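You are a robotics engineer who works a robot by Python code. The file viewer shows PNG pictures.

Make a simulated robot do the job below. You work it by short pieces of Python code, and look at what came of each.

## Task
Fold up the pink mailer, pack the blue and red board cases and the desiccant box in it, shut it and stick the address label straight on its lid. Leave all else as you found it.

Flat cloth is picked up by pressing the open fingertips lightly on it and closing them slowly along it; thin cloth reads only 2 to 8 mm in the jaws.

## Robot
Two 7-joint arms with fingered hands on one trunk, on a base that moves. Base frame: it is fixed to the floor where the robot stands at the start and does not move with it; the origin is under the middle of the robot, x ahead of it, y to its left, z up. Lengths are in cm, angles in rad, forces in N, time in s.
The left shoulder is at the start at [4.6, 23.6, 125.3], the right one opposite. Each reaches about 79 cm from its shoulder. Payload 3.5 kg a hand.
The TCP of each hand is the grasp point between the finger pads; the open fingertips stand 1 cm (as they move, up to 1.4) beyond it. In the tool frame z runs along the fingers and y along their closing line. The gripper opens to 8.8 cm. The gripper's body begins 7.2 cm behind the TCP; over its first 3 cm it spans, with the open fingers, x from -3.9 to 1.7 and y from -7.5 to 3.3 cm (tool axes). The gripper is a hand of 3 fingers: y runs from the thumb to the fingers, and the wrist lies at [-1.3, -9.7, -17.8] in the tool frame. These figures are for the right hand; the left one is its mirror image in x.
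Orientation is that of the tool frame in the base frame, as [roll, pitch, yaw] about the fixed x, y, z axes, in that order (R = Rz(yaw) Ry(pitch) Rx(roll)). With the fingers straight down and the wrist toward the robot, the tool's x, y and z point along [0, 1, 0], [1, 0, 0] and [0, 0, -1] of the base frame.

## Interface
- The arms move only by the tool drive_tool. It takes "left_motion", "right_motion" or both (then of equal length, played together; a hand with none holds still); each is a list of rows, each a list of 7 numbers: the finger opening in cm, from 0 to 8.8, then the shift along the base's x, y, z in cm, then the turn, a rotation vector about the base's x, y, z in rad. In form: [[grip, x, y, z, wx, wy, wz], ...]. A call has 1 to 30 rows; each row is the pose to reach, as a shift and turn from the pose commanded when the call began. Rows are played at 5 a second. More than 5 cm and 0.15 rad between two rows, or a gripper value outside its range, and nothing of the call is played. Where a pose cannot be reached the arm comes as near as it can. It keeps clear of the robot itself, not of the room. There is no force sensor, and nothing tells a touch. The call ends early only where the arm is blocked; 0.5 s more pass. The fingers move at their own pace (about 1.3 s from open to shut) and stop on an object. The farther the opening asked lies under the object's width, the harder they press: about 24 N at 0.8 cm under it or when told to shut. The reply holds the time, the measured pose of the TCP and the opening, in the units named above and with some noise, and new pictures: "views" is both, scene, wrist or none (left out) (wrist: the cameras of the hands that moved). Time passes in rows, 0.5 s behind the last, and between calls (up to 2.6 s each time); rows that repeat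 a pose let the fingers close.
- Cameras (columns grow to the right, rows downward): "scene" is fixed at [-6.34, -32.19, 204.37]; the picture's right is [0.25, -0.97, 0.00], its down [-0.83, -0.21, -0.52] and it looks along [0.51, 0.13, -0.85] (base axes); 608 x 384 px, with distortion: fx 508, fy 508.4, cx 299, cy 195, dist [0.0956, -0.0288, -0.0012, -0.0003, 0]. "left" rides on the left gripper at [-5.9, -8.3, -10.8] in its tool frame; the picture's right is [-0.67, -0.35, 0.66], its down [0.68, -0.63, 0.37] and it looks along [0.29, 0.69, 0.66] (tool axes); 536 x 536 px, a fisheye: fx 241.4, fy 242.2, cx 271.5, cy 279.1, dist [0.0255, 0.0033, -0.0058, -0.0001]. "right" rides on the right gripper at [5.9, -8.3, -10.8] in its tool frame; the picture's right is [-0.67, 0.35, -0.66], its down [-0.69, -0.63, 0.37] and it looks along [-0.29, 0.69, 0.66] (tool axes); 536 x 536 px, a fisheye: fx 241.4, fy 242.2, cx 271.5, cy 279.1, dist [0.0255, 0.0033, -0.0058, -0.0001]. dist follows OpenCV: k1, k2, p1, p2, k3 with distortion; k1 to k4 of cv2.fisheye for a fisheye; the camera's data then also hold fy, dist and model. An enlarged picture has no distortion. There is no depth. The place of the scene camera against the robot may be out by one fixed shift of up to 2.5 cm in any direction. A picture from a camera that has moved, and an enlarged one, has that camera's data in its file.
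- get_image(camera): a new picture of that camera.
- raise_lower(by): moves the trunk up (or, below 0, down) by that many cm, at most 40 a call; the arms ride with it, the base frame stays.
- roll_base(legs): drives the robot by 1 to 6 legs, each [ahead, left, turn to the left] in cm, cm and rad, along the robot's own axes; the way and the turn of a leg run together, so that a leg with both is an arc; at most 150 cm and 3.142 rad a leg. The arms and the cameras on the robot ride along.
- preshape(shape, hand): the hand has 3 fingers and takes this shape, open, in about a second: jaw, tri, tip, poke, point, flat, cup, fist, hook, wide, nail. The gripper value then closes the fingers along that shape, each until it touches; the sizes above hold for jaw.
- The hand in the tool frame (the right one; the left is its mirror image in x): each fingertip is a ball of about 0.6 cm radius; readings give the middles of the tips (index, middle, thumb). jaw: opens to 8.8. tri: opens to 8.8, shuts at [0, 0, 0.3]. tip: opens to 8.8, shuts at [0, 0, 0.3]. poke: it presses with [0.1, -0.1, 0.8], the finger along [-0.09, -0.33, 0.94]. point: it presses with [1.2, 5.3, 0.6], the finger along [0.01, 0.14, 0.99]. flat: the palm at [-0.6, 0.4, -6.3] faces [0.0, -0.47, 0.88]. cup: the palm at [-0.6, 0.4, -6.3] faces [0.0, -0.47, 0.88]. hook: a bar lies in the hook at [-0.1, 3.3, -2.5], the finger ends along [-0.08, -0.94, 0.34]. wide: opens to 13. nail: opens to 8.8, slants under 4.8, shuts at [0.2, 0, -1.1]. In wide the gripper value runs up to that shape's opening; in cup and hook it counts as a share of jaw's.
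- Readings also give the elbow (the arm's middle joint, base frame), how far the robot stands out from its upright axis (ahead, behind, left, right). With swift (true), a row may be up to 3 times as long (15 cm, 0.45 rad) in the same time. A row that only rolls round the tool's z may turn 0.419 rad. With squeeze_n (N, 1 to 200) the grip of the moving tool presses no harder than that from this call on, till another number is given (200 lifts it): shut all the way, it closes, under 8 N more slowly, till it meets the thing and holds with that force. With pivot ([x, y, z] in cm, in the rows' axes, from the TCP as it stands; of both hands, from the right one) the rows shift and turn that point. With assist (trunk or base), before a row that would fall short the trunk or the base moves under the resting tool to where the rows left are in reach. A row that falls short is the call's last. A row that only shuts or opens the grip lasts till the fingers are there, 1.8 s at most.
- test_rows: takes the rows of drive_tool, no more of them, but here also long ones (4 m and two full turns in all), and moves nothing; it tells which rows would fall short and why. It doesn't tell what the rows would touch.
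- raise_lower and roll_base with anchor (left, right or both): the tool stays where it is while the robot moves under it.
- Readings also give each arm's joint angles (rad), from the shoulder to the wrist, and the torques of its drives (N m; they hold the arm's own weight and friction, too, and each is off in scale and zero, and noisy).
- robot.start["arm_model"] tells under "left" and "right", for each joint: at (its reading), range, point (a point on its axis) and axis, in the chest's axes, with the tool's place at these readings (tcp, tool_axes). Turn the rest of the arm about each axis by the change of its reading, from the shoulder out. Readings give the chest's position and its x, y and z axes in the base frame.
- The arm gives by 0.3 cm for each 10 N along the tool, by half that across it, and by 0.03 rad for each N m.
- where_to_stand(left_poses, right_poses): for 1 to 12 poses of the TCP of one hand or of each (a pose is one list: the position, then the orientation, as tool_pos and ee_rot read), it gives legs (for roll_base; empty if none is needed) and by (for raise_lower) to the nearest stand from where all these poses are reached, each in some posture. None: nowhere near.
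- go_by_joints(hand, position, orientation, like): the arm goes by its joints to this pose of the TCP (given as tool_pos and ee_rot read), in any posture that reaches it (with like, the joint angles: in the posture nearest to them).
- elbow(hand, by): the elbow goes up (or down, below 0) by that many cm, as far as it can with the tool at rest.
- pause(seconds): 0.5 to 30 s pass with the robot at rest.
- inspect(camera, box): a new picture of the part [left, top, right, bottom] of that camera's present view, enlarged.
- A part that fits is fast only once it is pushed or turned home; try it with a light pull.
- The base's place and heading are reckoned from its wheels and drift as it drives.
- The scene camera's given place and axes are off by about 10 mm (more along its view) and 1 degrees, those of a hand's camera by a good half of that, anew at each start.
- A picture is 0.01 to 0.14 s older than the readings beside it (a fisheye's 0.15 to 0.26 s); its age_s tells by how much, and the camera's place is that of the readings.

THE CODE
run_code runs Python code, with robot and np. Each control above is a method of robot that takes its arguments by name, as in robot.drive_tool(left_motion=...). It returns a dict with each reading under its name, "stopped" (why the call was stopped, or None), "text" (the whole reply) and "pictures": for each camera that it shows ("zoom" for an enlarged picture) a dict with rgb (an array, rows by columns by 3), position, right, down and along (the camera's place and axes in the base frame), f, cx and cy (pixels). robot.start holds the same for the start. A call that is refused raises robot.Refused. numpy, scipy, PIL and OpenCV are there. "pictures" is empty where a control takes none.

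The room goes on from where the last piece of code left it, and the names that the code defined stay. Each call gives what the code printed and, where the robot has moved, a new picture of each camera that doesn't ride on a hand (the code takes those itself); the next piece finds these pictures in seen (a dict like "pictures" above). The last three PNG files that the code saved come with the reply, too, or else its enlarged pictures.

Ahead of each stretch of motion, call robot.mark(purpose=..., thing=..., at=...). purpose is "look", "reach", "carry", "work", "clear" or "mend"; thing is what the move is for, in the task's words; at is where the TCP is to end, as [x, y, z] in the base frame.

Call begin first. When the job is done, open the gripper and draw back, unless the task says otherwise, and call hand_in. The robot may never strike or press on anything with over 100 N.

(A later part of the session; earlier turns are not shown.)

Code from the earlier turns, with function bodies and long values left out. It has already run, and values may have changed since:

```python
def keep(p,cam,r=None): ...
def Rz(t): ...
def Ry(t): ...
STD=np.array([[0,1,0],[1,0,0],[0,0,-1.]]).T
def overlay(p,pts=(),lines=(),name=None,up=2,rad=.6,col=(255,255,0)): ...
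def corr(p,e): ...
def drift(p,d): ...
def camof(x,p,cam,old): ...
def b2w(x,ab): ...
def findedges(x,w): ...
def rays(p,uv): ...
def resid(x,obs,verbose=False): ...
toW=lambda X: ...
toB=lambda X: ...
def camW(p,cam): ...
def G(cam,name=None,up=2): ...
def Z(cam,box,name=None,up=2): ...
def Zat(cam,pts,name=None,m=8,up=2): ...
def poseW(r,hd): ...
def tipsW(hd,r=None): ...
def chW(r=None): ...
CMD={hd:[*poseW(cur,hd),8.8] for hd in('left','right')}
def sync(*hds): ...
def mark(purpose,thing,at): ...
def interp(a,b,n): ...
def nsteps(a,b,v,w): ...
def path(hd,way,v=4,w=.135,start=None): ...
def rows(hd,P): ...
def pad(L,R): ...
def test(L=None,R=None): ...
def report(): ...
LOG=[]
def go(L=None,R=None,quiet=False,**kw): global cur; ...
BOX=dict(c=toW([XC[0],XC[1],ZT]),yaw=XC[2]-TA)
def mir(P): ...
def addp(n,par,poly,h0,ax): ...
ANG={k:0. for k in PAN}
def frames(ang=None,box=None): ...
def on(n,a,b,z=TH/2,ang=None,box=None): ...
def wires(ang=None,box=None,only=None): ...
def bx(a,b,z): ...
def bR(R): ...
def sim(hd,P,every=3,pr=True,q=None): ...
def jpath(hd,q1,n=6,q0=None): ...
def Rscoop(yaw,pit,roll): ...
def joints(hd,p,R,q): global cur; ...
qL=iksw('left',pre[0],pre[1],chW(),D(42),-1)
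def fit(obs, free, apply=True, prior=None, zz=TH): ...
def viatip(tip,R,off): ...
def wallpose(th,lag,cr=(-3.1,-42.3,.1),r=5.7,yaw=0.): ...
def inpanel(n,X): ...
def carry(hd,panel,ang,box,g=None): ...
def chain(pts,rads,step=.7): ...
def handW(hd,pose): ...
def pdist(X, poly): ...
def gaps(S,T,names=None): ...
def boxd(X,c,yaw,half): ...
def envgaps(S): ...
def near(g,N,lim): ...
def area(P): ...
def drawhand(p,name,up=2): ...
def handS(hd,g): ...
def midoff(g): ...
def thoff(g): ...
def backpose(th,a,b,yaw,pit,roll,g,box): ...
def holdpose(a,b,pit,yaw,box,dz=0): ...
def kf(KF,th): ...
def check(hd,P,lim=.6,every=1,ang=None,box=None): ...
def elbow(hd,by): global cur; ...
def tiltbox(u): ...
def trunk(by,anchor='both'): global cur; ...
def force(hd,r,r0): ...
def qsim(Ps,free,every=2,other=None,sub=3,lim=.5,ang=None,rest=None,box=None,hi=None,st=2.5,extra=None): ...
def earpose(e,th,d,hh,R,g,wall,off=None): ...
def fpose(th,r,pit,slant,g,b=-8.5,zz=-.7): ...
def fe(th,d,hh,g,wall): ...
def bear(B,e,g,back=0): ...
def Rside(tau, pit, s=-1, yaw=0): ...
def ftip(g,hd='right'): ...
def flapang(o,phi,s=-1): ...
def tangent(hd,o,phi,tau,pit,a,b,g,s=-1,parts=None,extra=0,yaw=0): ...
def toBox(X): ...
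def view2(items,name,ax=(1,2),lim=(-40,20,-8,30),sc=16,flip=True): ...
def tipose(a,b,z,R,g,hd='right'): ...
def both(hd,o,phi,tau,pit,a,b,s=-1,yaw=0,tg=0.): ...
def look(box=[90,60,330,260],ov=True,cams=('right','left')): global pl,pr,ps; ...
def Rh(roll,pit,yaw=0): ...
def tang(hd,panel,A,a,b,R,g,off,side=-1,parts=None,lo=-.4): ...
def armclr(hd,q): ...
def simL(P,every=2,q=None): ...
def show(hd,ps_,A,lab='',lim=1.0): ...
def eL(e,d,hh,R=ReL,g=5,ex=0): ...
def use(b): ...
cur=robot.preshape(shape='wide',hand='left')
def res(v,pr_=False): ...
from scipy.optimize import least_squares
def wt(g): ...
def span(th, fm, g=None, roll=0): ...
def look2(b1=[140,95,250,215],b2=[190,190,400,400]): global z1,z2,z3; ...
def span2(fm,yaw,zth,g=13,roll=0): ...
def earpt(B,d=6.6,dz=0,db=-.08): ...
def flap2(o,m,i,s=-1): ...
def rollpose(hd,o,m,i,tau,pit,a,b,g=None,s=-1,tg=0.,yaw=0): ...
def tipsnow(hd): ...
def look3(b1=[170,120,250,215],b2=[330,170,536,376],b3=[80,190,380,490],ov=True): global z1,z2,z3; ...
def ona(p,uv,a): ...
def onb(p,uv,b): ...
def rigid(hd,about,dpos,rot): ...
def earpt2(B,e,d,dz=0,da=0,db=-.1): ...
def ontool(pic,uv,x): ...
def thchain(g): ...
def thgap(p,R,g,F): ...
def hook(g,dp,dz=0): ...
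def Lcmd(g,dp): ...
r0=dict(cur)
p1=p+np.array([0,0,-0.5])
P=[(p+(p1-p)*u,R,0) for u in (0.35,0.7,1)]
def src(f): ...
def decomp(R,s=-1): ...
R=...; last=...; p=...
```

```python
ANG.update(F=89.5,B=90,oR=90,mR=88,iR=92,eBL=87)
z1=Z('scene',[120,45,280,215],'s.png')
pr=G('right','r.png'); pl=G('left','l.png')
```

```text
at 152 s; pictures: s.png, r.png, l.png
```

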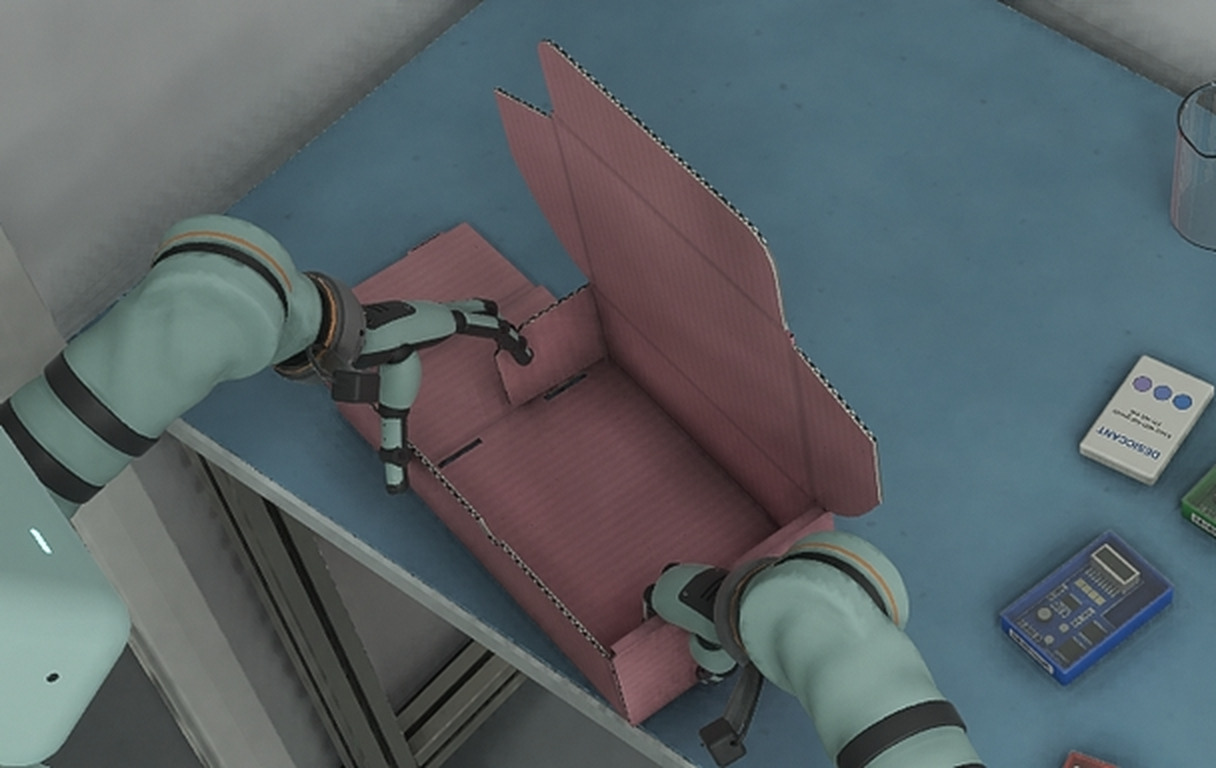

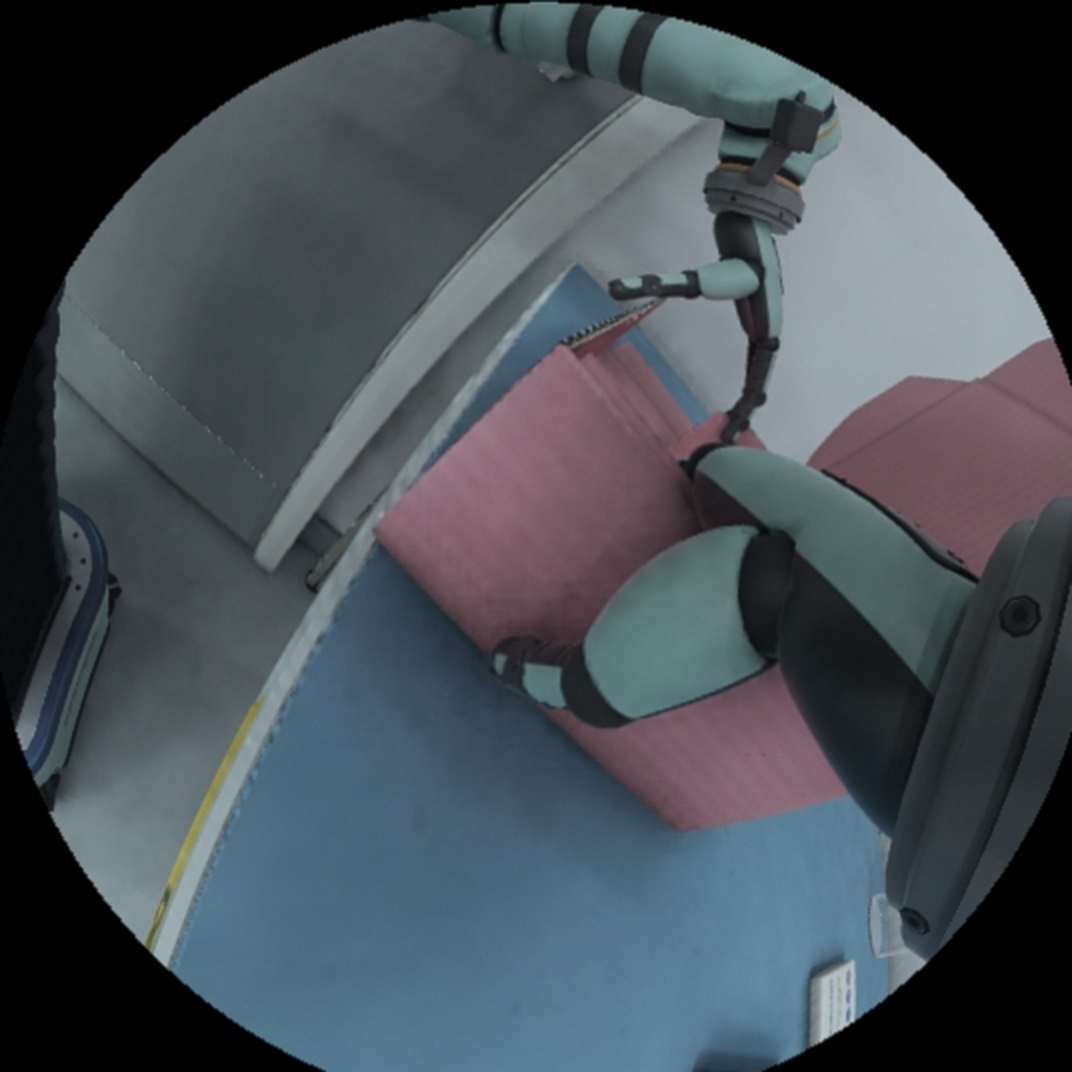

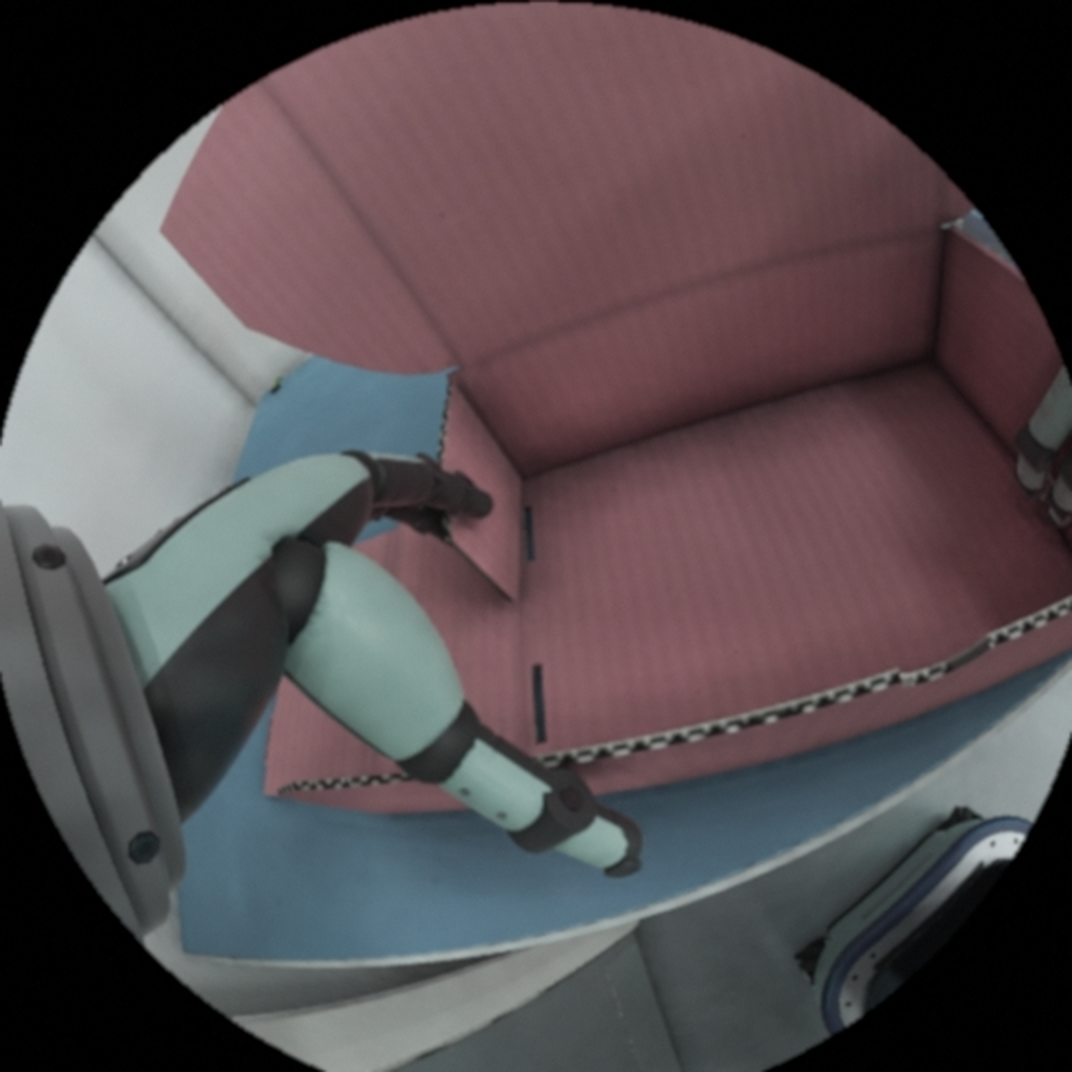

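```python
obs=[(z1,(632,725),'base',-8.17,-12.65,0.0),(z1,(614,660),'oR',-8.17,-20.4,0.0),(z1,(466,223),'iL',7.52,28.72,0.2),(z1,(544,286),'oL',8.17,20.45,0.2),
(z1,(497,90),'wL',28.55,18.33,0.1),(z1,(875,441),'wR',28.55,-18.33,0.1),(z1,(881,503),'wR',22.75,-18.33,0.1),
(z1,(440,466),'base',-5.95,11.95,0.2),(z1,(586,377),'base',5.95,11.95,0.2),
(pr,(375,531),'base',-8.17,-12.65,0.0),(pr,(679,830),'base',8.17,-12.65,0.0),(pr,(558,345),'oR',-8.17,-20.4,0.0),(pr,(908,376),'wL',22.75,18.33,0.1),
(pl,(537,665),'base',-2.65,11.95,0.2),(pl,(541,742),'base',-5.95,11.95,0.2),(pl,(528,506),'base',5.95,11.95,0.2),(pl,(160,229),'wL',22.75,18.33,0.1),(pl,(264,795),'iL',-7.52,28.72,0.2)]
fit(obs[:-1],['n','l','yaw','B','oR','lid'])
print(BOX,{k:round(float(v),1) for k,v in ANG.items()})
overlay(z1,lines=wires(),name='s.png'); overlay(pl,lines=wires(),name='l.png'); overlay(pr,lines=wires(),name='r.png')
print(toBox(tipsnow('right')))
```

```text
{'n': 10.5, 'l': -41.1, 'yaw': -12.7, 'B': 92.9, 'oR': 91.0, 'lid': -2.5}
res [0.31 0.06 0.11 0.23 0.21 0.17 0.14 0.05 0.32 0.23 0.19 0.07 5.56 0.05 0.09 0.08 5.77]
{'c': array([ 10.49, -41.14,   0.  ]), 'yaw': np.float64(-0.22116108579624238), 'pitch': 0, 'roll': 0} {'base': 0.0, 'F': 89.5, 'B': 92.9, 'lid': -2.5, 'tuck': 0.0, 'eBL': 87.0, 'eFL': 0.0, 'wL': 0.0, 'oL': 0.0, 'mL': 0.0, 'iL': 0.0, 'eBR': 90.0, 'eFR': 90.0, 'wR': 0.0, 'oR': 91.0, 'mR': 88.0, 'iR': 92.0}
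[[ -3.6  -11.42   0.8 ]
 [ -2.18 -11.19   0.8 ]
 [ -2.95 -13.28   0.7 ]]
at 152 s; pictures: scene, s.png, l.png, r.png
```

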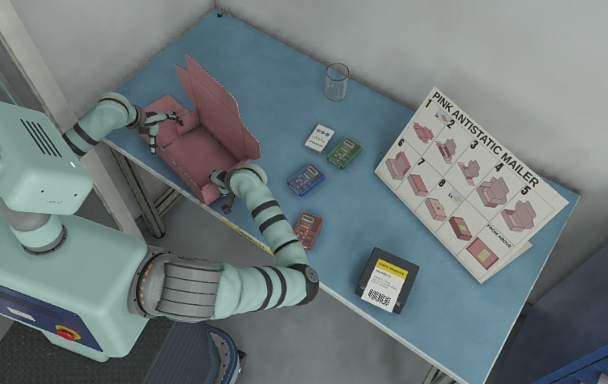

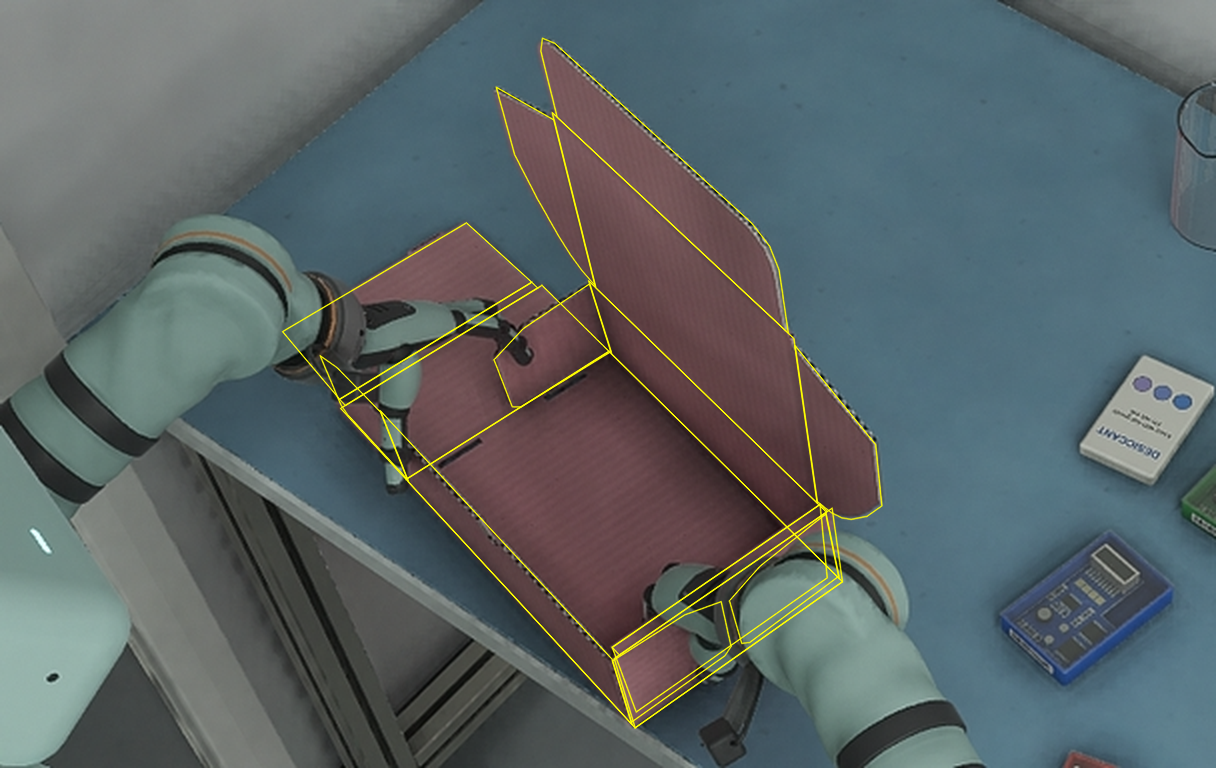

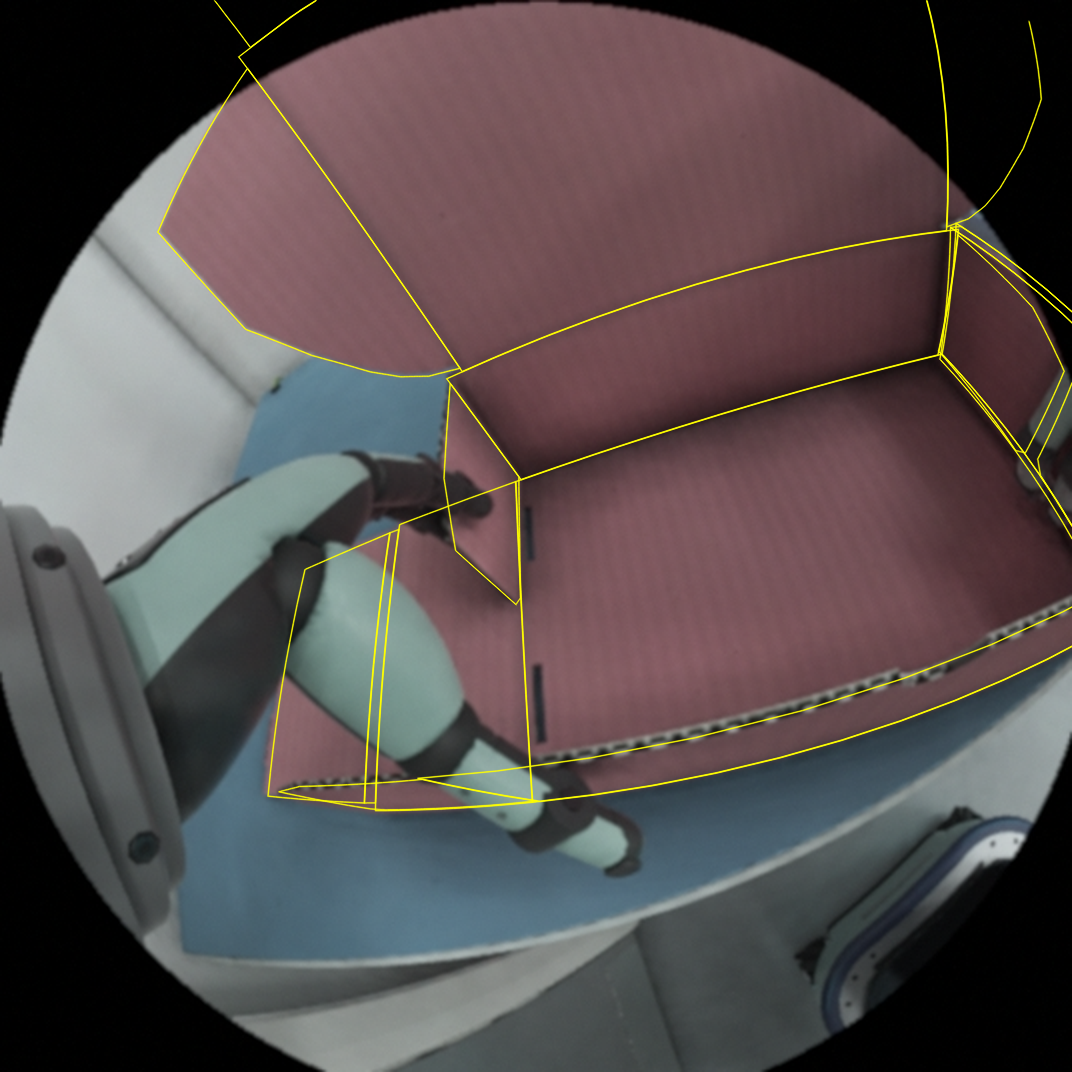

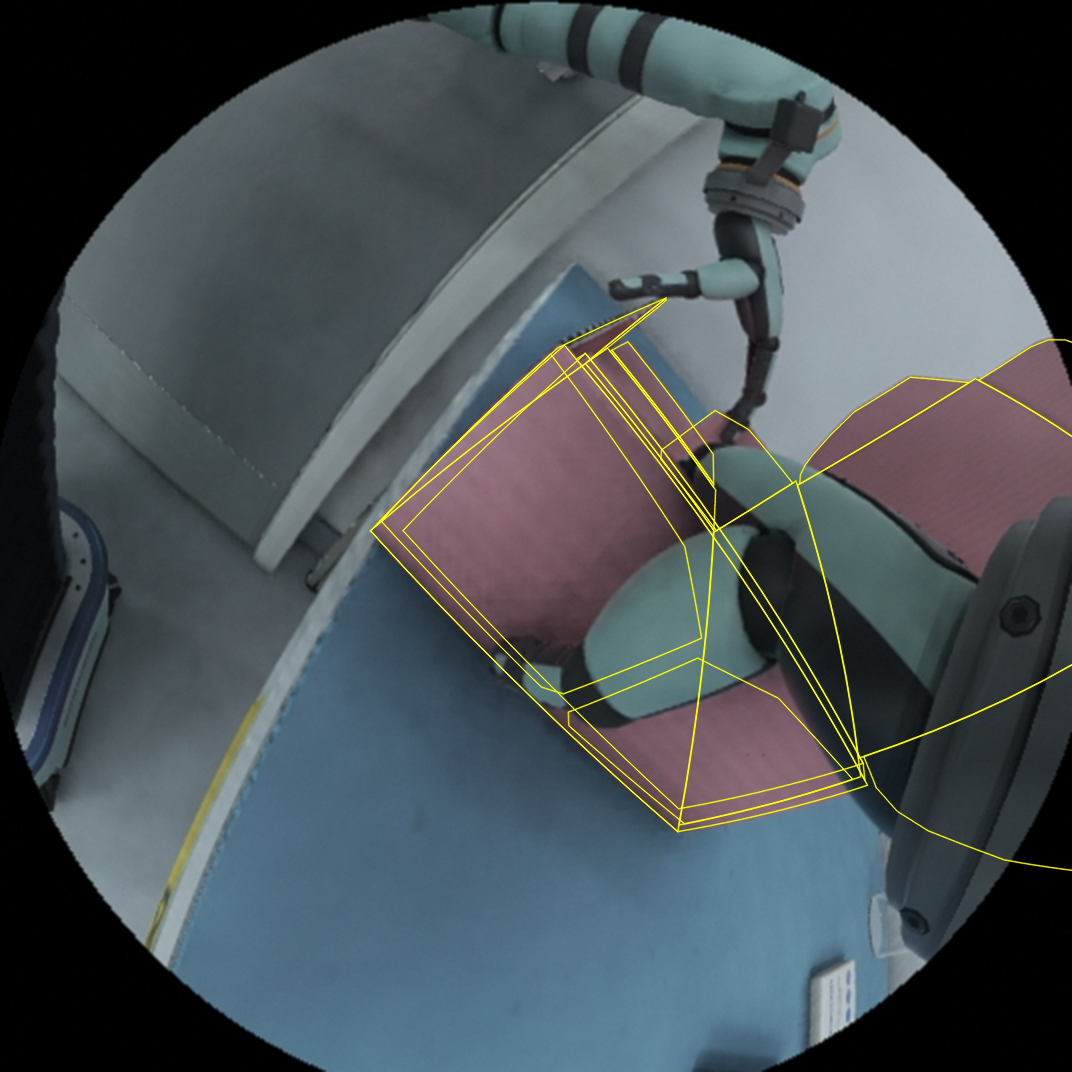

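```python
import copy
BOX0=copy.deepcopy(BOX)
ANG.update(B=90.5,lid=0,oR=90)
def setbox(n,l,yaw):
    BOX['c']=np.array([n,l,0.]); BOX['yaw']=np.radians(yaw)
KEYS=[(0,0,0,52,-5.7,25.5),(12,0,2,52,-5.6,25.8),(28,0,7,50,-4.6,26.3),(45,0,14,43,-3,26.6),(62,0,20,33,-1,26.7),(78,0,24,23,.5,26.9),(90,0,26,15,1,27)]
def leftpath():
    W=[tangent('left',o,ph,t,pt,a,b,7.5,1) for o,ph,t,pt,a,b in KEYS]
    W+=[tangent('left',90,ph,t,pt,0,26.5,g,1) for ph,t,pt,g in [(30,26,12,7.5),(60,27,8,7.5),(90,27,5,6)]]
    W+=[tipose(0,8.7,8.8,Rside(24,3,1),3.7,'left'),tipose(0,8.7,4.3,Rside(7,0,1),3.7,'left'),tipose(0,11.2,1,Rside(6,0,1),0.7,'left')]
    return W
W=leftpath()
for w in W: print(toBox(w[0]+w[1]@ftip(w[2],'left')),w[2])
for cand in [(9,-52,15),(9,-52,25)]:
    setbox(*cand); print(cand)
    W=leftpath()
    pre=[tipose(-9.3,17,13,Rh(0,10,0),6,'left'),tipose(-9.3,17,6,Rh(0,10,0),6,'left'),tipose(-3.5,13.1,6,Rh(0,10,0),6,'left'),tipose(-6.6,8,6,Rh(0,10,0),3,'left'),tipose(-8,12,12,Rh(0,15,-20),6,'left'),tipose(-13,23,4,Rside(0,45,1,20),7.5,'left')]
    P=path('left',pre+W)
    simL(P,every=4)
BOX.update(copy.deepcopy(BOX0))
```

```text
[-5.7  25.5  -3.69] 7.5
[-5.6  26.27 -0.72] 7.5
[-4.6  26.33  3.45] 7.5
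[-3.   23.91  8.59] 7.5
[-1.   20.21 12.02] 7.5
[ 0.5  16.29 13.94] 7.5
[ 1.   13.36 14.5 ] 7.5
[ 0.   10.43 13.65] 7.5
[-0.    8.01 11.92] 7.5
[0.   6.76 9.2 ] 6
[0.  8.7 8.8] 3.7
[0.  8.7 4.3] 3.7
[-0.  11.2  1. ] 0.7
(9, -52, 15)
  3 [ 0.36  0.32 -0.58  2.38  0.73 -2.22  1.54] err 0.0 elb [-33. -23.  10.] wr [-17. -38.  28.] handle 19.6 post 27.1 maxl -23.0
  7 [ 0.39  0.4  -0.86  2.25  0.46 -2.05  1.68] err 0.0 elb [-33. -21.  10.] wr [-17. -42.  22.] handle 19.4 post 27.3 maxl -21.4
  11 [ 0.49  0.3  -0.92  2.2   0.48 -2.06  1.64] err 0.0 elb [-30. -24.  11.] wr [-16. -46.  23.] handle 18.4 post 26.2 maxl -24.1
  15 [ 0.52  0.74 -0.96  2.48  0.52 -1.72  1.3 ] err 0.0 elb [-33. -12.  17.] wr [-21. -38.  24.] handle 15.4 post 23.3 maxl -12.5
  19 [ 0.53  1.07 -1.17  2.51  0.22 -1.36  0.96] err 0.1 elb [-36.  -6.  23.] wr [-25. -33.  20.] handle 16.4 post 24.3 maxl -6.5
  23 [ 0.54  1.28 -1.35  2.36 -0.21 -0.88  0.71] err 0.0 elb [-39.  -4.  28.] wr [-26. -26.  15.] handle 15.6 post 23.5 maxl -4.0
  27 [ 0.45  1.25 -1.12  1.98 -0.84 -0.18  0.82] err 0.0 elb [-40.  -4.  27.] wr [-20. -18.  11.] handle 7.0 post 14.5 maxl -4.3
  31 [ 0.81  1.35 -1.21  2.02 -0.63  0.08  1.06] err 0.0 elb [-35.  -3.  33.] wr [-13. -17.  20.] handle 2.1 post 9.2 maxl -3.2
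  35 [ 1.18  1.17 -1.4   1.81 -0.55  0.4   1.27] err 0.0 elb [-27.  -6.  35.] wr [ -4. -19.  24.] handle 1.0 post 6.7 maxl -5.6
  39 [ 1.23  0.86 -1.48  1.54 -0.54  0.54  1.33] err 0.0 elb [-20. -11.  31.] wr [  2. -26.  19.] handle 1.3 post 8.5 maxl -11.2
  43 [ 1.53  0.73 -1.86  1.46 -0.66  0.53  1.66] err 0.0 elb [-15. -16.  37.] wr [  4. -30.  21.] handle 2.8 post 9.3 maxl -15.6
  44 [ 1.47  0.71 -1.86  1.4  -0.67  0.53  1.61] err 0.0 elb [-15. -16.  35.] wr [  4. -29.  18.] handle 3.0 post 9.4 maxl -15.7
(9, -52, 25)
  3 [ 0.37  0.25 -0.59  2.31  0.7  -2.26  1.63] err 0.0 elb [-33. -25.   9.] wr [-15. -39.  27.] handle 20.5 post 27.9 maxl -25.1
  7 [ 0.27  0.28 -0.99  2.32  0.37 -2.36  1.93] err 0.0 elb [-37. -25.   8.] wr [-22. -46.  22.] handle 24.7 post 32.4 maxl -25.5
  11 [ 0.48  0.05 -0.96  1.98  0.39 -2.32  1.95] err 0.0 elb [-29. -31.  10.] wr [-14. -53.  22.] handle 23.2 post 30.5 maxl -31.4
  15 [ 0.51  0.45 -1.03  2.45  0.53 -2.19  1.67] err 0.0 elb [-31. -20.  12.] wr [-22. -44.  25.] handle 16.7 post 24.6 maxl -19.9
  19 [ 0.61  0.78 -1.33  2.51  0.36 -1.98  1.43] err 1.1 elb [-31. -12.  18.] wr [-26. -40.  21.] handle 15.4 post 22.8 maxl -11.7
  23 [ 0.72  1.02 -1.71  2.51  0.03 -1.77  1.16] err 1.5 elb [-32.  -7.  23.] wr [-30. -35.  17.] handle 16.5 post 23.6 maxl -7.2
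  27 [ 0.95  1.14 -1.96  2.1  -0.63 -1.01  1.26] err 0.0 elb [-31.  -5.  29.] wr [-25. -24.   8.] handle 12.5 post 20.1 maxl -5.3
  31 [ 1.17  1.41 -1.88  2.3  -0.73 -0.65  1.5 ] err 0.0 elb [-33.  -3.  38.] wr [-21. -21.  19.] handle 9.5 post 17.5 maxl -3.1
  35 [ 1.27  1.31 -1.63  2.11 -0.78 -0.12  1.78] err 0.0 elb [-29.  -4.  38.] wr [-11. -22.  24.] handle 3.5 post 11.2 maxl -4.4
  39 [ 1.22  1.02 -1.5   1.86 -0.79  0.14  1.83] err 0.0 elb [-23.  -8.  33.] wr [ -4. -27.  22.] handle 2.1 post 9.7 maxl -8.1
  43 [ 1.49  0.85 -1.82  1.7  -0.81  0.22  2.03] err 0.0 elb [-17. -13.  37.] wr [ -1. -30.  21.] handle 1.2 post 8.9 maxl -12.6
  45 [ 1.51  0.76 -1.93  1.6  -0.82  0.23  2.07] err 0.0 elb [-16. -15.  36.] wr [ -0. -30.  18.] handle 1.9 post 9.1 maxl -14.7
at 152 s; pictures: none, as the robot has not moved
```

```python
chW0=chW
ch=chW0(); print(ch)
BASEW=np.array([-39.,-57,0])
print(toW(np.array([18.81,19.25,0])))
BASEW=toW(np.array([18.81,19.25,80.])); 
def stand(dn,dl,dh,dz=0):
    global chW
    c,R=chW0()
    Q=Rz(dh)
    c2=BASEW+Q@(c-BASEW)+np.array([dn,dl,dz])
    chW=lambda r=None:(c2,Q@R)
    return lambda X:(BASEW+Q@(X-BASEW)+np.array([dn,dl,dz])),Q
def trial(cand,st,every=5):
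    global chW
    f,Q=stand(*st); setbox(*cand); print('box',cand,'stand',st)
    W=leftpath()
    pre=[tipose(-9.3,17,13,Rh(0,10,0),6,'left'),tipose(-9.3,17,6,Rh(0,10,0),6,'left'),tipose(-3.5,13.1,6,Rh(0,10,0),6,'left'),tipose(-6.6,8,6,Rh(0,10,0),3,'left'),tipose(-8,12,12,Rh(0,15,-20),6,'left'),tipose(-13,23,4,Rside(0,45,1,20),7.5,'left')]
    c=CMD['left']
    P=path('left',pre+W,start=(f(c[0]),Q@c[1],c[2]))
    simL(P,every=every)
    chW=chW0; BOX.update(copy.deepcopy(BOX0))
trial((4.5,-58,5),(0,0,0))
trial((4.5,-58,5),(0,-15,-0.13))
trial((4.5,-58,5),(0,-15,0))
```

```text
(array([-39.3 , -57.12,  37.68]), array([[ 0.96, -0.26,  0.1 ],
       [ 0.26,  0.97,  0.03],
       [-0.11,  0.  ,  0.99]]))
[-39.68 -56.87 -80.  ]
box (4.5, -58, 5) stand (0, 0, 0)
  4 [ 0.33  0.32 -0.66  2.45  0.72 -2.19  1.46] err 0.0 elb [-34. -23.   9.] wr [-19. -39.  28.] handle 20.9 post 28.7 maxl -23.4
  9 [ 0.45  0.32 -0.93  2.18  0.45 -1.96  1.56] err 0.0 elb [-31. -24.  10.] wr [-16. -46.  22.] handle 19.3 post 27.0 maxl -23.7
  14 [ 0.5   0.53 -0.94  2.48  0.61 -1.83  1.37] err 0.0 elb [-31. -18.  13.] wr [-21. -41.  26.] handle 16.4 post 24.3 maxl -17.7
  19 [ 0.53  0.98 -1.15  2.51  0.29 -1.32  0.89] err 0.9 elb [-35.  -8.  21.] wr [-24. -34.  21.] handle 16.3 post 24.2 maxl -7.8
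  24 [ 0.55  1.25 -1.34  2.35 -0.2  -0.71  0.52] err 0.0 elb [-38.  -4.  28.] wr [-25. -27.  15.] handle 15.3 post 23.3 maxl -4.2
  29 [ 0.55  1.25 -1.11  2.   -0.58  0.06  0.53] err 0.0 elb [-38.  -4.  28.] wr [-17. -18.  14.] handle 5.0 post 12.3 maxl -4.1
  34 [ 1.21  1.19 -1.51  1.92 -0.37  0.3   0.94] err 0.0 elb [-27.  -6.  36.] wr [ -7. -21.  23.] handle 1.3 post 8.7 maxl -5.5
  39 [ 1.39  0.85 -1.65  1.66 -0.32  0.51  1.14] err 0.0 elb [-18. -12.  35.] wr [  1. -30.  22.] handle 1.2 post 8.9 maxl -12.1
  44 [ 1.66  0.59 -2.    1.49 -0.38  0.5   1.44] err 0.0 elb [-12. -20.  39.] wr [  4. -35.  21.] handle 7.6 post 11.7 maxl -19.8
  45 [ 1.59  0.57 -2.01  1.43 -0.4   0.51  1.4 ] err 0.0 elb [-12. -20.  37.] wr [  4. -34.  18.] handle 7.7 post 11.8 maxl -19.9
box (4.5, -58, 5) stand (0, -15, -0.13)
  4 [ 0.15  0.68 -0.22  2.44  0.96 -1.81  1.23] err 0.0 elb [-36. -29.  14.] wr [-15. -43.  27.] handle 25.2 post 32.4 maxl -29.1
  9 [-0.08  0.63 -0.28  2.44  0.57 -1.54  1.05] err 0.0 elb [-44. -31.  12.] wr [-19. -44.  22.] handle 29.3 post 36.1 maxl -31.1
  14 [-0.03  0.71 -0.29  2.51  0.71 -1.5   0.94] err 1.1 elb [-42. -29.  14.] wr [-20. -44.  24.] handle 28.2 post 35.4 maxl -29.0
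  19 [-0.35  1.1  -0.09  2.47  0.73 -0.77  0.18] err 0.0 elb [-49. -22.  25.] wr [-24. -36.  22.] handle 24.2 post 31.1 maxl -22.2
  24 [-0.58  1.36 -0.11  2.24  0.43 -0.14 -0.4 ] err 0.0 elb [-50. -20.  33.] wr [-27. -29.  18.] handle 19.7 post 27.2 maxl -19.9
  29 [ 0.24  1.45 -0.95  1.66  0.1   0.57 -0.48] err 0.0 elb [-38. -18.  32.] wr [-18. -19.  11.] handle 7.2 post 14.1 maxl -17.9
  34 [ 0.77  1.57 -1.21  1.72 -0.21  0.78  0.36] err 0.0 elb [-33. -18.  38.] wr [ -9. -20.  22.] handle 6.7 post 11.5 maxl -17.8
  39 [ 1.09  1.37 -1.4   1.66 -0.47  0.91  0.88] err 0.0 elb [-25. -20.  37.] wr [ -1. -27.  24.] handle 9.7 post 15.6 maxl -19.9
  44 [ 1.29  1.15 -1.66  1.55 -0.69  0.86  1.2 ] err 0.0 elb [-19. -24.  36.] wr [  3. -34.  21.] handle 11.2 post 17.7 maxl -23.5
  46 [ 1.29  1.08 -1.74  1.48 -0.76  0.81  1.26] err 0.0 elb [-17. -25.  35.] wr [  4. -34.  18.] handle 12.2 post 18.3 maxl -24.9
box (4.5, -58, 5) stand (0, -15, 0)
  4 [ 0.11  0.7  -0.24  2.51  0.92 -1.84  1.18] err 2.3 elb [-43. -29.  14.] wr [-21. -41.  27.] handle 27.7 post 34.6 maxl -28.8
  9 [ 0.18  0.45 -0.5   2.3   0.53 -1.68  1.08] err 0.0 elb [-40. -35.  10.] wr [-17. -48.  22.] handle 31.4 post 38.4 maxl -35.2
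  14 [ 0.07  0.88 -0.31  2.47  0.88 -1.24  0.62] err 0.0 elb [-45. -25.  17.] wr [-22. -40.  25.] handle 26.3 post 33.4 maxl -25.4
  19 [-0.15  1.22 -0.31  2.34  0.77 -0.58 -0.15] err 0.0 elb [-51. -21.  26.] wr [-25. -33.  21.] handle 22.4 post 29.4 maxl -21.1
  24 [ 0.37  1.46 -1.07  1.92  0.58  0.19 -0.7 ] err 0.0 elb [-43. -18.  32.] wr [-23. -24.  13.] handle 13.8 post 21.2 maxl -17.9
  29 [ 0.98  1.46 -1.59  1.65  0.15  0.7  -0.26] err 0.0 elb [-36. -18.  37.] wr [-15. -18.  16.] handle 5.5 post 11.6 maxl -17.7
  34 [ 1.43  1.28 -1.85  1.55 -0.1   0.92  0.45] err 0.0 elb [-27. -20.  40.] wr [ -4. -23.  24.] handle 8.6 post 13.4 maxl -20.1
  39 [ 1.46  0.96 -1.92  1.4  -0.12  1.    0.66] err 0.0 elb [-20. -25.  37.] wr [  2. -31.  19.] handle 13.0 post 18.9 maxl -25.1
  44 [ 1.58  0.79 -2.16  1.32 -0.24  0.83  0.92] err 0.0 elb [-16. -29.  38.] wr [  4. -34.  18.] handle 16.3 post 21.6 maxl -29.1
at 152 s; pictures: none, as the robot has not moved
```

```python
setbox(4.5,-58,6)
wr=np.array([1.3,-9.7,-17.8])
for y in [-30,0,30]:
    R=Rside(0,52,1,y); print(y,toBox(bx(0,0,0)+R@wr),np.round(bR(np.eye(3)).T@R,2).tolist())
for y in [-30,0,30]:
    R=Rh(0,10,y); print(y,toBox(bx(0,0,0)+R@wr))
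for r_ in [-15,15]:
    R=Rh(r_,0,0); print(r_,toBox(bx(0,0,0)+R@wr))
BOX.update(copy.deepcopy(BOX0))
import dis
dis.dis(Rside)
dis.dis(camW)
```

```text
-30 [-6.6  15.01 11.98] [[0.53, -0.5, 0.68], [-0.31, -0.87, -0.39], [0.79, 0.0, -0.62]]
0 [-13.23   9.7   11.98] [[0.62, 0.0, 0.79], [0.0, -1.0, 0.0], [0.79, 0.0, -0.62]]
30 [-16.3    1.79  11.98] [[0.53, 0.5, 0.68], [0.31, -0.87, 0.39], [0.79, 0.0, -0.62]]
-30 [-10.3    7.45  15.85]
0 [-12.64   1.3   15.85]
30 [-11.6   -5.2   15.85]
-15 [-9.7   5.86 16.86]
15 [-9.7  -3.35 17.53]
  1           RESUME                   0

  2           LOAD_GLOBAL              1 (bR + NULL)
              LOAD_GLOBAL              3 (Rz + NULL)
              LOAD_GLOBAL              5 (D + NULL)
              LOAD_FAST                3 (yaw)
              CALL                     1
              CALL                     1
              LOAD_GLOBAL              7 (Rx + NULL)
              LOAD_GLOBAL              5 (D + NULL)
              LOAD_FAST                2 (s)
              UNARY_NEGATIVE
              LOAD_FAST                0 (tau)
              BINARY_OP                5 (*)
              CALL                     1
              CALL                     1
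              BINARY_OP                4 (@)
              LOAD_GLOBAL              9 (Ry + NULL)
              LOAD_GLOBAL              5 (D + NULL)
              LOAD_FAST                1 (pit)
              UNARY_NEGATIVE
              CALL                     1
              CALL                     1
              BINARY_OP                4 (@)
              LOAD_GLOBAL              3 (Rz + NULL)
              LOAD_GLOBAL              5 (D + NULL)
              LOAD_FAST                2 (s)
              UNARY_NEGATIVE
              LOAD_CONST               1 (90)
              BINARY_OP                5 (*)
              CALL                     1
              CALL                     1
              BINARY_OP                4 (@)
              LOAD_GLOBAL             10 (STD)
              BINARY_OP                4 (@)
              CALL                     1
              RETURN_VALUE
  7           RESUME                   0

  8           LOAD_GLOBAL              1 (corr + NULL)
              LOAD_FAST                0 (p)
              LOAD_GLOBAL              2 (XC)
              LOAD_CONST               1 (5)
              LOAD_CONST               2 (11)
              BINARY_SLICE
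              LOAD_GLOBAL              2 (XC)
              LOAD_CONST               2 (11)
              LOAD_CONST               3 (17)
              BINARY_SLICE
              LOAD_GLOBAL              2 (XC)
              LOAD_CONST               3 (17)
              LOAD_CONST               4 (23)
              BINARY_SLICE
              LOAD_CONST               5 (('scene', 'left', 'right'))
              BUILD_CONST_KEY_MAP      3
              LOAD_FAST                1 (cam)
              BINARY_SUBSCR
              CALL                     2
              STORE_FAST               2 (q)
              LOAD_GLOBAL              5 (toW + NULL)
              LOAD_FAST                2 (q)
              LOAD_CONST               6 ('position')
              BINARY_SUBSCR
              CALL                     1
              LOAD_FAST                2 (q)
              LOAD_CONST               6 ('position')
              STORE_SUBSCR

  9           LOAD_CONST               7 (('right', 'down', 'along'))
              GET_ITER
      L1:     FOR_ITER                16 (to L2)
              STORE_FAST_LOAD_FAST    50 (k, q)
              LOAD_FAST                3 (k)
              BINARY_SUBSCR
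              LOAD_GLOBAL              6 (QW)
              BINARY_OP                4 (@)
              LOAD_FAST_LOAD_FAST     35 (q, k)
              STORE_SUBSCR
              JUMP_BACKWARD           18 (to L1)
      L2:     END_FOR
              POP_TOP

 10           LOAD_FAST_LOAD_FAST      2 (p, q)
              LOAD_CONST               8 ('raw')
              STORE_SUBSCR
              LOAD_FAST_LOAD_FAST     18 (cam, q)
              LOAD_CONST               9 ('cam')
              STORE_SUBSCR
              LOAD_FAST                2 (q)
              RETURN_VALUE
at 152 s; pictures: none, as the robot has not moved
```

```python
TGT=(5.0,-58,6)
def rigidto(hd,b0,b1,dz=0,pose=None):
    p,R,g=pose or CMD[hd]
    Q=Rz(b1['yaw']-b0['yaw'])
    return (b1['c']+Q@(p-b0['c'])+np.array([0,0,dz]),Q@R,g)
B1={'c':np.array([TGT[0],TGT[1],0.]),'yaw':np.radians(TGT[2])}
pR=rigidto('right',BOX0,B1,0.85)
pc,Rc,gc=CMD['left']
RLe=Rz(np.radians(-6))@Ry(np.radians(-10))@STD
Lw=[(pc+np.array([0,0,3.5]),Rc,12.5,1.8),(np.array([0.,-28,15]),RLe,12.5)]
Lp=path('left',Lw)
Rp=[CMD['right']]*2+path('right',[(CMD['right'][0]+np.array([0,0,0.85]),CMD['right'][1],0),(pR[0],pR[1],0,2.2)])
print(len(Lp),len(Rp))
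simL(Lp,every=2); sim('right',Rp,every=3)
print(test(L=Lp,R=Rp))
K2=[(0,0,52,30,-5.5,25.5),(12,2,52,30,-5.4,25.8),(28,5,48,28,-4.6,26.2),(45,10,42,22,-3.5,26.5),(62,15,32,14,-2.5,26.6),(78,20,22,6,-2,26.7),(90,22,14,0,-2,26.7)]
def leftpath():
    W=[tangent('left',o,0,t,pt,a,b,3.7,1,yaw=y) for o,t,pt,y,a,b in K2]
    W+=[tipose(-2,b,z,Rside(t,pt,1),3.7,'left') for b,z,t,pt in [(10.6,13.2,22,10),(8.7,11.1,23,6),(8.7,8.8,23,3),(8.7,6.5,15,2),(8.7,4.3,7,2)]]
    W+=[tipose(-2,11.2,1,Rside(6,2,1),0.7,'left')]
    return W
def trial(cand,st,c,every=3):
    global chW
    f,Q=stand(*st); setbox(*cand); print('box',cand,'stand',st)
    W=leftpath()
    Re=Rh(0,5,-15)
    pre=[tipose(-9.3,17,13,Re,6,'left'),tipose(-9.3,17,6,Re,6,'left'),tipose(-3.5,13.1,6,Re,6,'left'),tipose(-6.6,8,6,Re,3,'left'),tipose(-8,12,12,Rh(0,10,-30),5,'left'),tipose(-12,23,5,Rside(0,35,1,35),3.7,'left'),tipose(-11,25,-3.5,Rside(0,50,1,30),3.7,'left')]
    P=path('left',pre+W,start=(f(c[0]),Q@c[1],c[2]))
    simL(P,every=every,q=qL)
    chW=chW0; BOX.update(copy.deepcopy(BOX0))
qL=sim('left',Lp,pr=False)[-1]
trial(TGT,(-1,-17,0),Lp[-1])
```

```text
6 12
  1 [ 0.62  0.45 -0.31  1.75  1.13 -1.68  1.1 ] err 0.0 elb [-27. -18.  15.] wr [ -1. -25.  26.] handle 8.3 post 14.0 maxl -18.2
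  3 [ 0.53  0.56 -0.3   2.02  1.12 -1.73  1.05] err 0.0 elb [-30. -16.  15.] wr [ -7. -26.  29.] handle 8.3 post 14.7 maxl -15.6
  5 [ 0.44  0.67 -0.27  2.26  1.1  -1.74  0.96] err 0.0 elb [-33. -13.  16.] wr [-12. -25.  31.] handle 9.3 post 16.3 maxl -13.1
  2 [ 0.58  0.66 -0.69  1.82  1.36 -1.16 -0.03] err 0.0 0.00 elb [ -9. -89.  17.] wr [  4. -64.  18.]
  5 [ 0.5   0.81 -0.64  1.86  1.59 -1.15 -0.27] err 0.0 0.00 elb [-11. -94.  18.] wr [  5. -70.  18.]
  8 [ 0.42  0.95 -0.57  1.86  1.83 -1.19 -0.53] err 0.0 0.00 elb [-13. -98.  20.] wr [  6. -76.  18.]
  11 [ 0.33  1.06 -0.49  1.83  2.05 -1.27 -0.78] err 0.0 0.00 elb [ -14. -101.   23.] wr [  7. -82.  18.]
test 12 ['every row is in reach']
True
box (5.0, -58, 6) stand (-1, -17, 0)
  2 [ 0.16  0.83 -0.1   2.43  1.26 -1.68  0.86] err 0.0 elb [-44. -27.  17.] wr [-20. -39.  30.] handle 25.4 post 32.1 maxl -27.4
  5 [ 0.14  0.64 -0.23  2.25  0.99 -1.53  0.66] err 0.0 elb [-43. -32.  13.] wr [-17. -40.  23.] handle 26.7 post 32.8 maxl -31.9
  8 [ 0.25  0.47 -0.41  2.24  0.84 -1.68  0.83] err 0.0 elb [-39. -36.  11.] wr [-15. -48.  23.] handle 31.1 post 37.8 maxl -36.0
  11 [ 0.2   0.75 -0.18  2.34  1.27 -1.5   0.51] err 0.0 elb [-42. -29.  15.] wr [-18. -40.  28.] handle 25.5 post 32.0 maxl -29.1
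  14 [ 0.02  0.81 -0.11  2.33  1.17 -1.31  0.  ] err 0.0 elb [-47. -29.  16.] wr [-21. -37.  24.] handle 24.4 post 30.6 maxl -28.6
  17 [-0.17  0.87 -0.06  2.26  1.06 -1.02 -0.54] err 0.0 elb [-53. -29.  18.] wr [-24. -33.  20.] handle 22.5 post 29.3 maxl -28.8
  20 [-0.23  0.78 -0.21  1.95  0.89 -0.43 -1.15] err 0.0 elb [-54. -31.  16.] wr [-26. -32.   9.] handle 22.6 post 29.4 maxl -31.5
  23 [-0.05  0.82 -0.27  1.82  0.98 -0.38 -1.18] err 0.0 elb [-49. -29.  16.] wr [-22. -30.   9.] handle 18.5 post 24.8 maxl -29.3
  26 [ 0.17  1.22 -0.43  1.86  1.8  -0.39 -1.41] err 0.0 elb [-45. -22.  26.] wr [-18. -25.  18.] handle 12.7 post 19.0 maxl -21.8
  29 [ 0.47  1.19 -0.49  1.76  2.29 -0.89 -1.32] err 0.0 elb [-39. -21.  27.] wr [-11. -25.  25.] handle 11.6 post 16.6 maxl -21.3
  32 [ 0.75  1.07 -0.65  1.58  2.54 -1.26 -1.17] err 0.0 elb [-32. -23.  27.] wr [ -4. -27.  26.] handle 12.6 post 17.7 maxl -22.9
  35 [ 0.83  0.89 -0.8   1.4   2.55 -1.36 -1.1 ] err 0.0 elb [-28. -26.  25.] wr [  0. -31.  21.] handle 15.3 post 20.6 maxl -26.1
  38 [ 0.9   0.88 -0.91  1.43  2.34 -1.3  -0.99] err 0.0 elb [-26. -26.  26.] wr [  1. -34.  21.] handle 16.0 post 21.9 maxl -26.4
  40 [ 0.89  0.84 -0.96  1.37  2.25 -1.27 -1.02] err 0.0 elb [-26. -27.  25.] wr [  1. -35.  18.] handle 16.7 post 22.4 maxl -27.2
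at 152 s; pictures: scene
```

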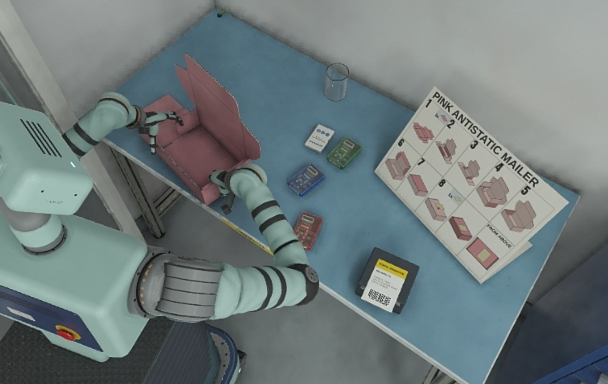

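```python
RLe=Rz(np.radians(2))@Ry(np.radians(-4))@STD
Lw=[(pc+np.array([0,0,3.5]),Rc,12.5,1.8),(np.array([3.,-32,12.5]),RLe,12.5,2.5)]
Lp=path('left',Lw)
simL(Lp,every=1)
for u in np.linspace(0,1,5):
    b={'c':BOX0['c']*(1-u)+B1['c']*u,'yaw':BOX0['yaw']*(1-u)+B1['yaw']*u,'pitch':0,'roll':0}
    ps_=Rp[2+int(round(u*9))]
    print(u,ps_[0],on('base',8.3,-12.7,box=b),on('wL',28,18.33,box=b)); check('right',[ps_],box=b,lim=2.5)
```

```text
0 [ 0.6   0.44 -0.32  1.72  1.09 -1.62  1.06] err 0.0 elb [-27. -19.  15.] wr [ -1. -25.  24.] handle 8.5 post 14.2 maxl -18.5
  1 [ 0.62  0.45 -0.31  1.75  1.13 -1.68  1.1 ] err 0.0 elb [-27. -18.  15.] wr [ -1. -25.  26.] handle 8.3 post 14.0 maxl -18.2
  2 [ 0.6   0.48 -0.35  1.88  1.08 -1.76  1.14] err 0.0 elb [-27. -18.  15.] wr [ -3. -27.  27.] handle 9.0 post 15.2 maxl -17.7
  3 [ 0.59  0.5  -0.39  2.    1.04 -1.85  1.18] err 0.0 elb [-28. -17.  15.] wr [ -6. -29.  29.] handle 9.8 post 16.6 maxl -17.3
  4 [ 0.58  0.51 -0.44  2.11  1.01 -1.95  1.22] err 0.0 elb [-28. -17.  15.] wr [ -8. -31.  30.] handle 10.7 post 17.9 maxl -16.9
0.0 [  4.79 -52.8    1.79] [ 15.8  -55.35   0.08] [ 22.33 -25.02  19.93]
   right 0 base/middle 0.8 eBR/middle 1.9 eFR/index -0.5 oR/index -0.1 mR/palm 0.2 iR/middle -0.7 table/thumb 0.9
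0.25 [  4.47 -56.81   1.79] [ 15.57 -59.09   0.08] [ 19.61 -28.32  19.93]
   right 0 base/thumb 0.7 eBR/middle 2.0 eFR/thumb -0.2 oR/thumb -0.6 mR/thenar 0.4 iR/index -0.2 table/thumb 0.9
0.5 [  4.14 -60.83   1.79] [ 15.29 -62.73   0.08] [ 16.81 -31.74  19.93]
   right 0 base/thumb 0.7 eBR/middle 2.2 eFR/thumb -0.7 oR/thumb -0.7 mR/thenar -0.1 iR/thumb -0.4 table/thumb 0.9
0.75 [  3.66 -66.85   1.79] [ 14.96 -66.29   0.08] [ 13.96 -35.27  19.93]
   right 0 base/middle 0.8 eBR/middle 1.8 eFR/middle -0.7 oR/index -0.5 mR/index 0.0 iR/index -0.7 table/thumb 0.9
1.0 [  3.33 -70.87   1.79] [ 14.58 -69.76   0.08] [ 11.06 -38.93  19.93]
   right 0 base/middle 0.8 eBR/middle 1.9 eFR/index -0.5 oR/index -0.1 mR/palm 0.2 iR/middle -0.7 table/thumb 0.9
at 152 s; pictures: none, as the robot has not moved
```

```python
r0=dict(cur)
Rp=[CMD['right']]*2+path('right',[(CMD['right'][0]+np.array([0,0,0.85]),CMD['right'][1],0),(pR[0],pR[1],0,2.0)])
mark('carry','pink mailer',pR[0])
go(L=Lp,R=Rp,squeeze_n=25)
BOX.update(c=B1['c'].copy(),yaw=B1['yaw'])
ps,pr,pl=look(box=[130,70,330,270])
```

```text
msg ["left joints allow a turn about the tool's z of: [5.236, -1.222]", "right joints allow a turn about the tool's z of: [2.793, -3.665]"]
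t 155.5
  left W [  3.28 -32.02  12.57] err [ 0.28 -0.02  0.07] [ 0.1  0.1 -0.1] open 12.56 elb [-28. -16.  15.] 
     q [0.588, 0.522, -0.436, 2.117, 1.019, -1.948, 1.222] tq [9.81, 2.48, 2.82, 3.25, -0.26, 0.09, 0.04]
  right W [  3.45 -70.92   1.74] err [ 0.11 -0.05 -0.05] [-0.1 -0.1 -0.2] open 1.01 elb [ -15. -101.   23.] 
     q [0.319, 1.059, -0.482, 1.841, 2.037, -1.267, -0.775] tq [6.35, 11.3, 5.61, 2.55, 0.4, 0.37, -0.07]
Traceback (most recent call last):
  File "code160", line 6, in <module>
    ps,pr,pl=look(box=[130,70,330,270])
    ^^^^^^^^
TypeError: cannot unpack non-iterable NoneType object
at 156 s; pictures: scene, r.png, s.png, l.png
```

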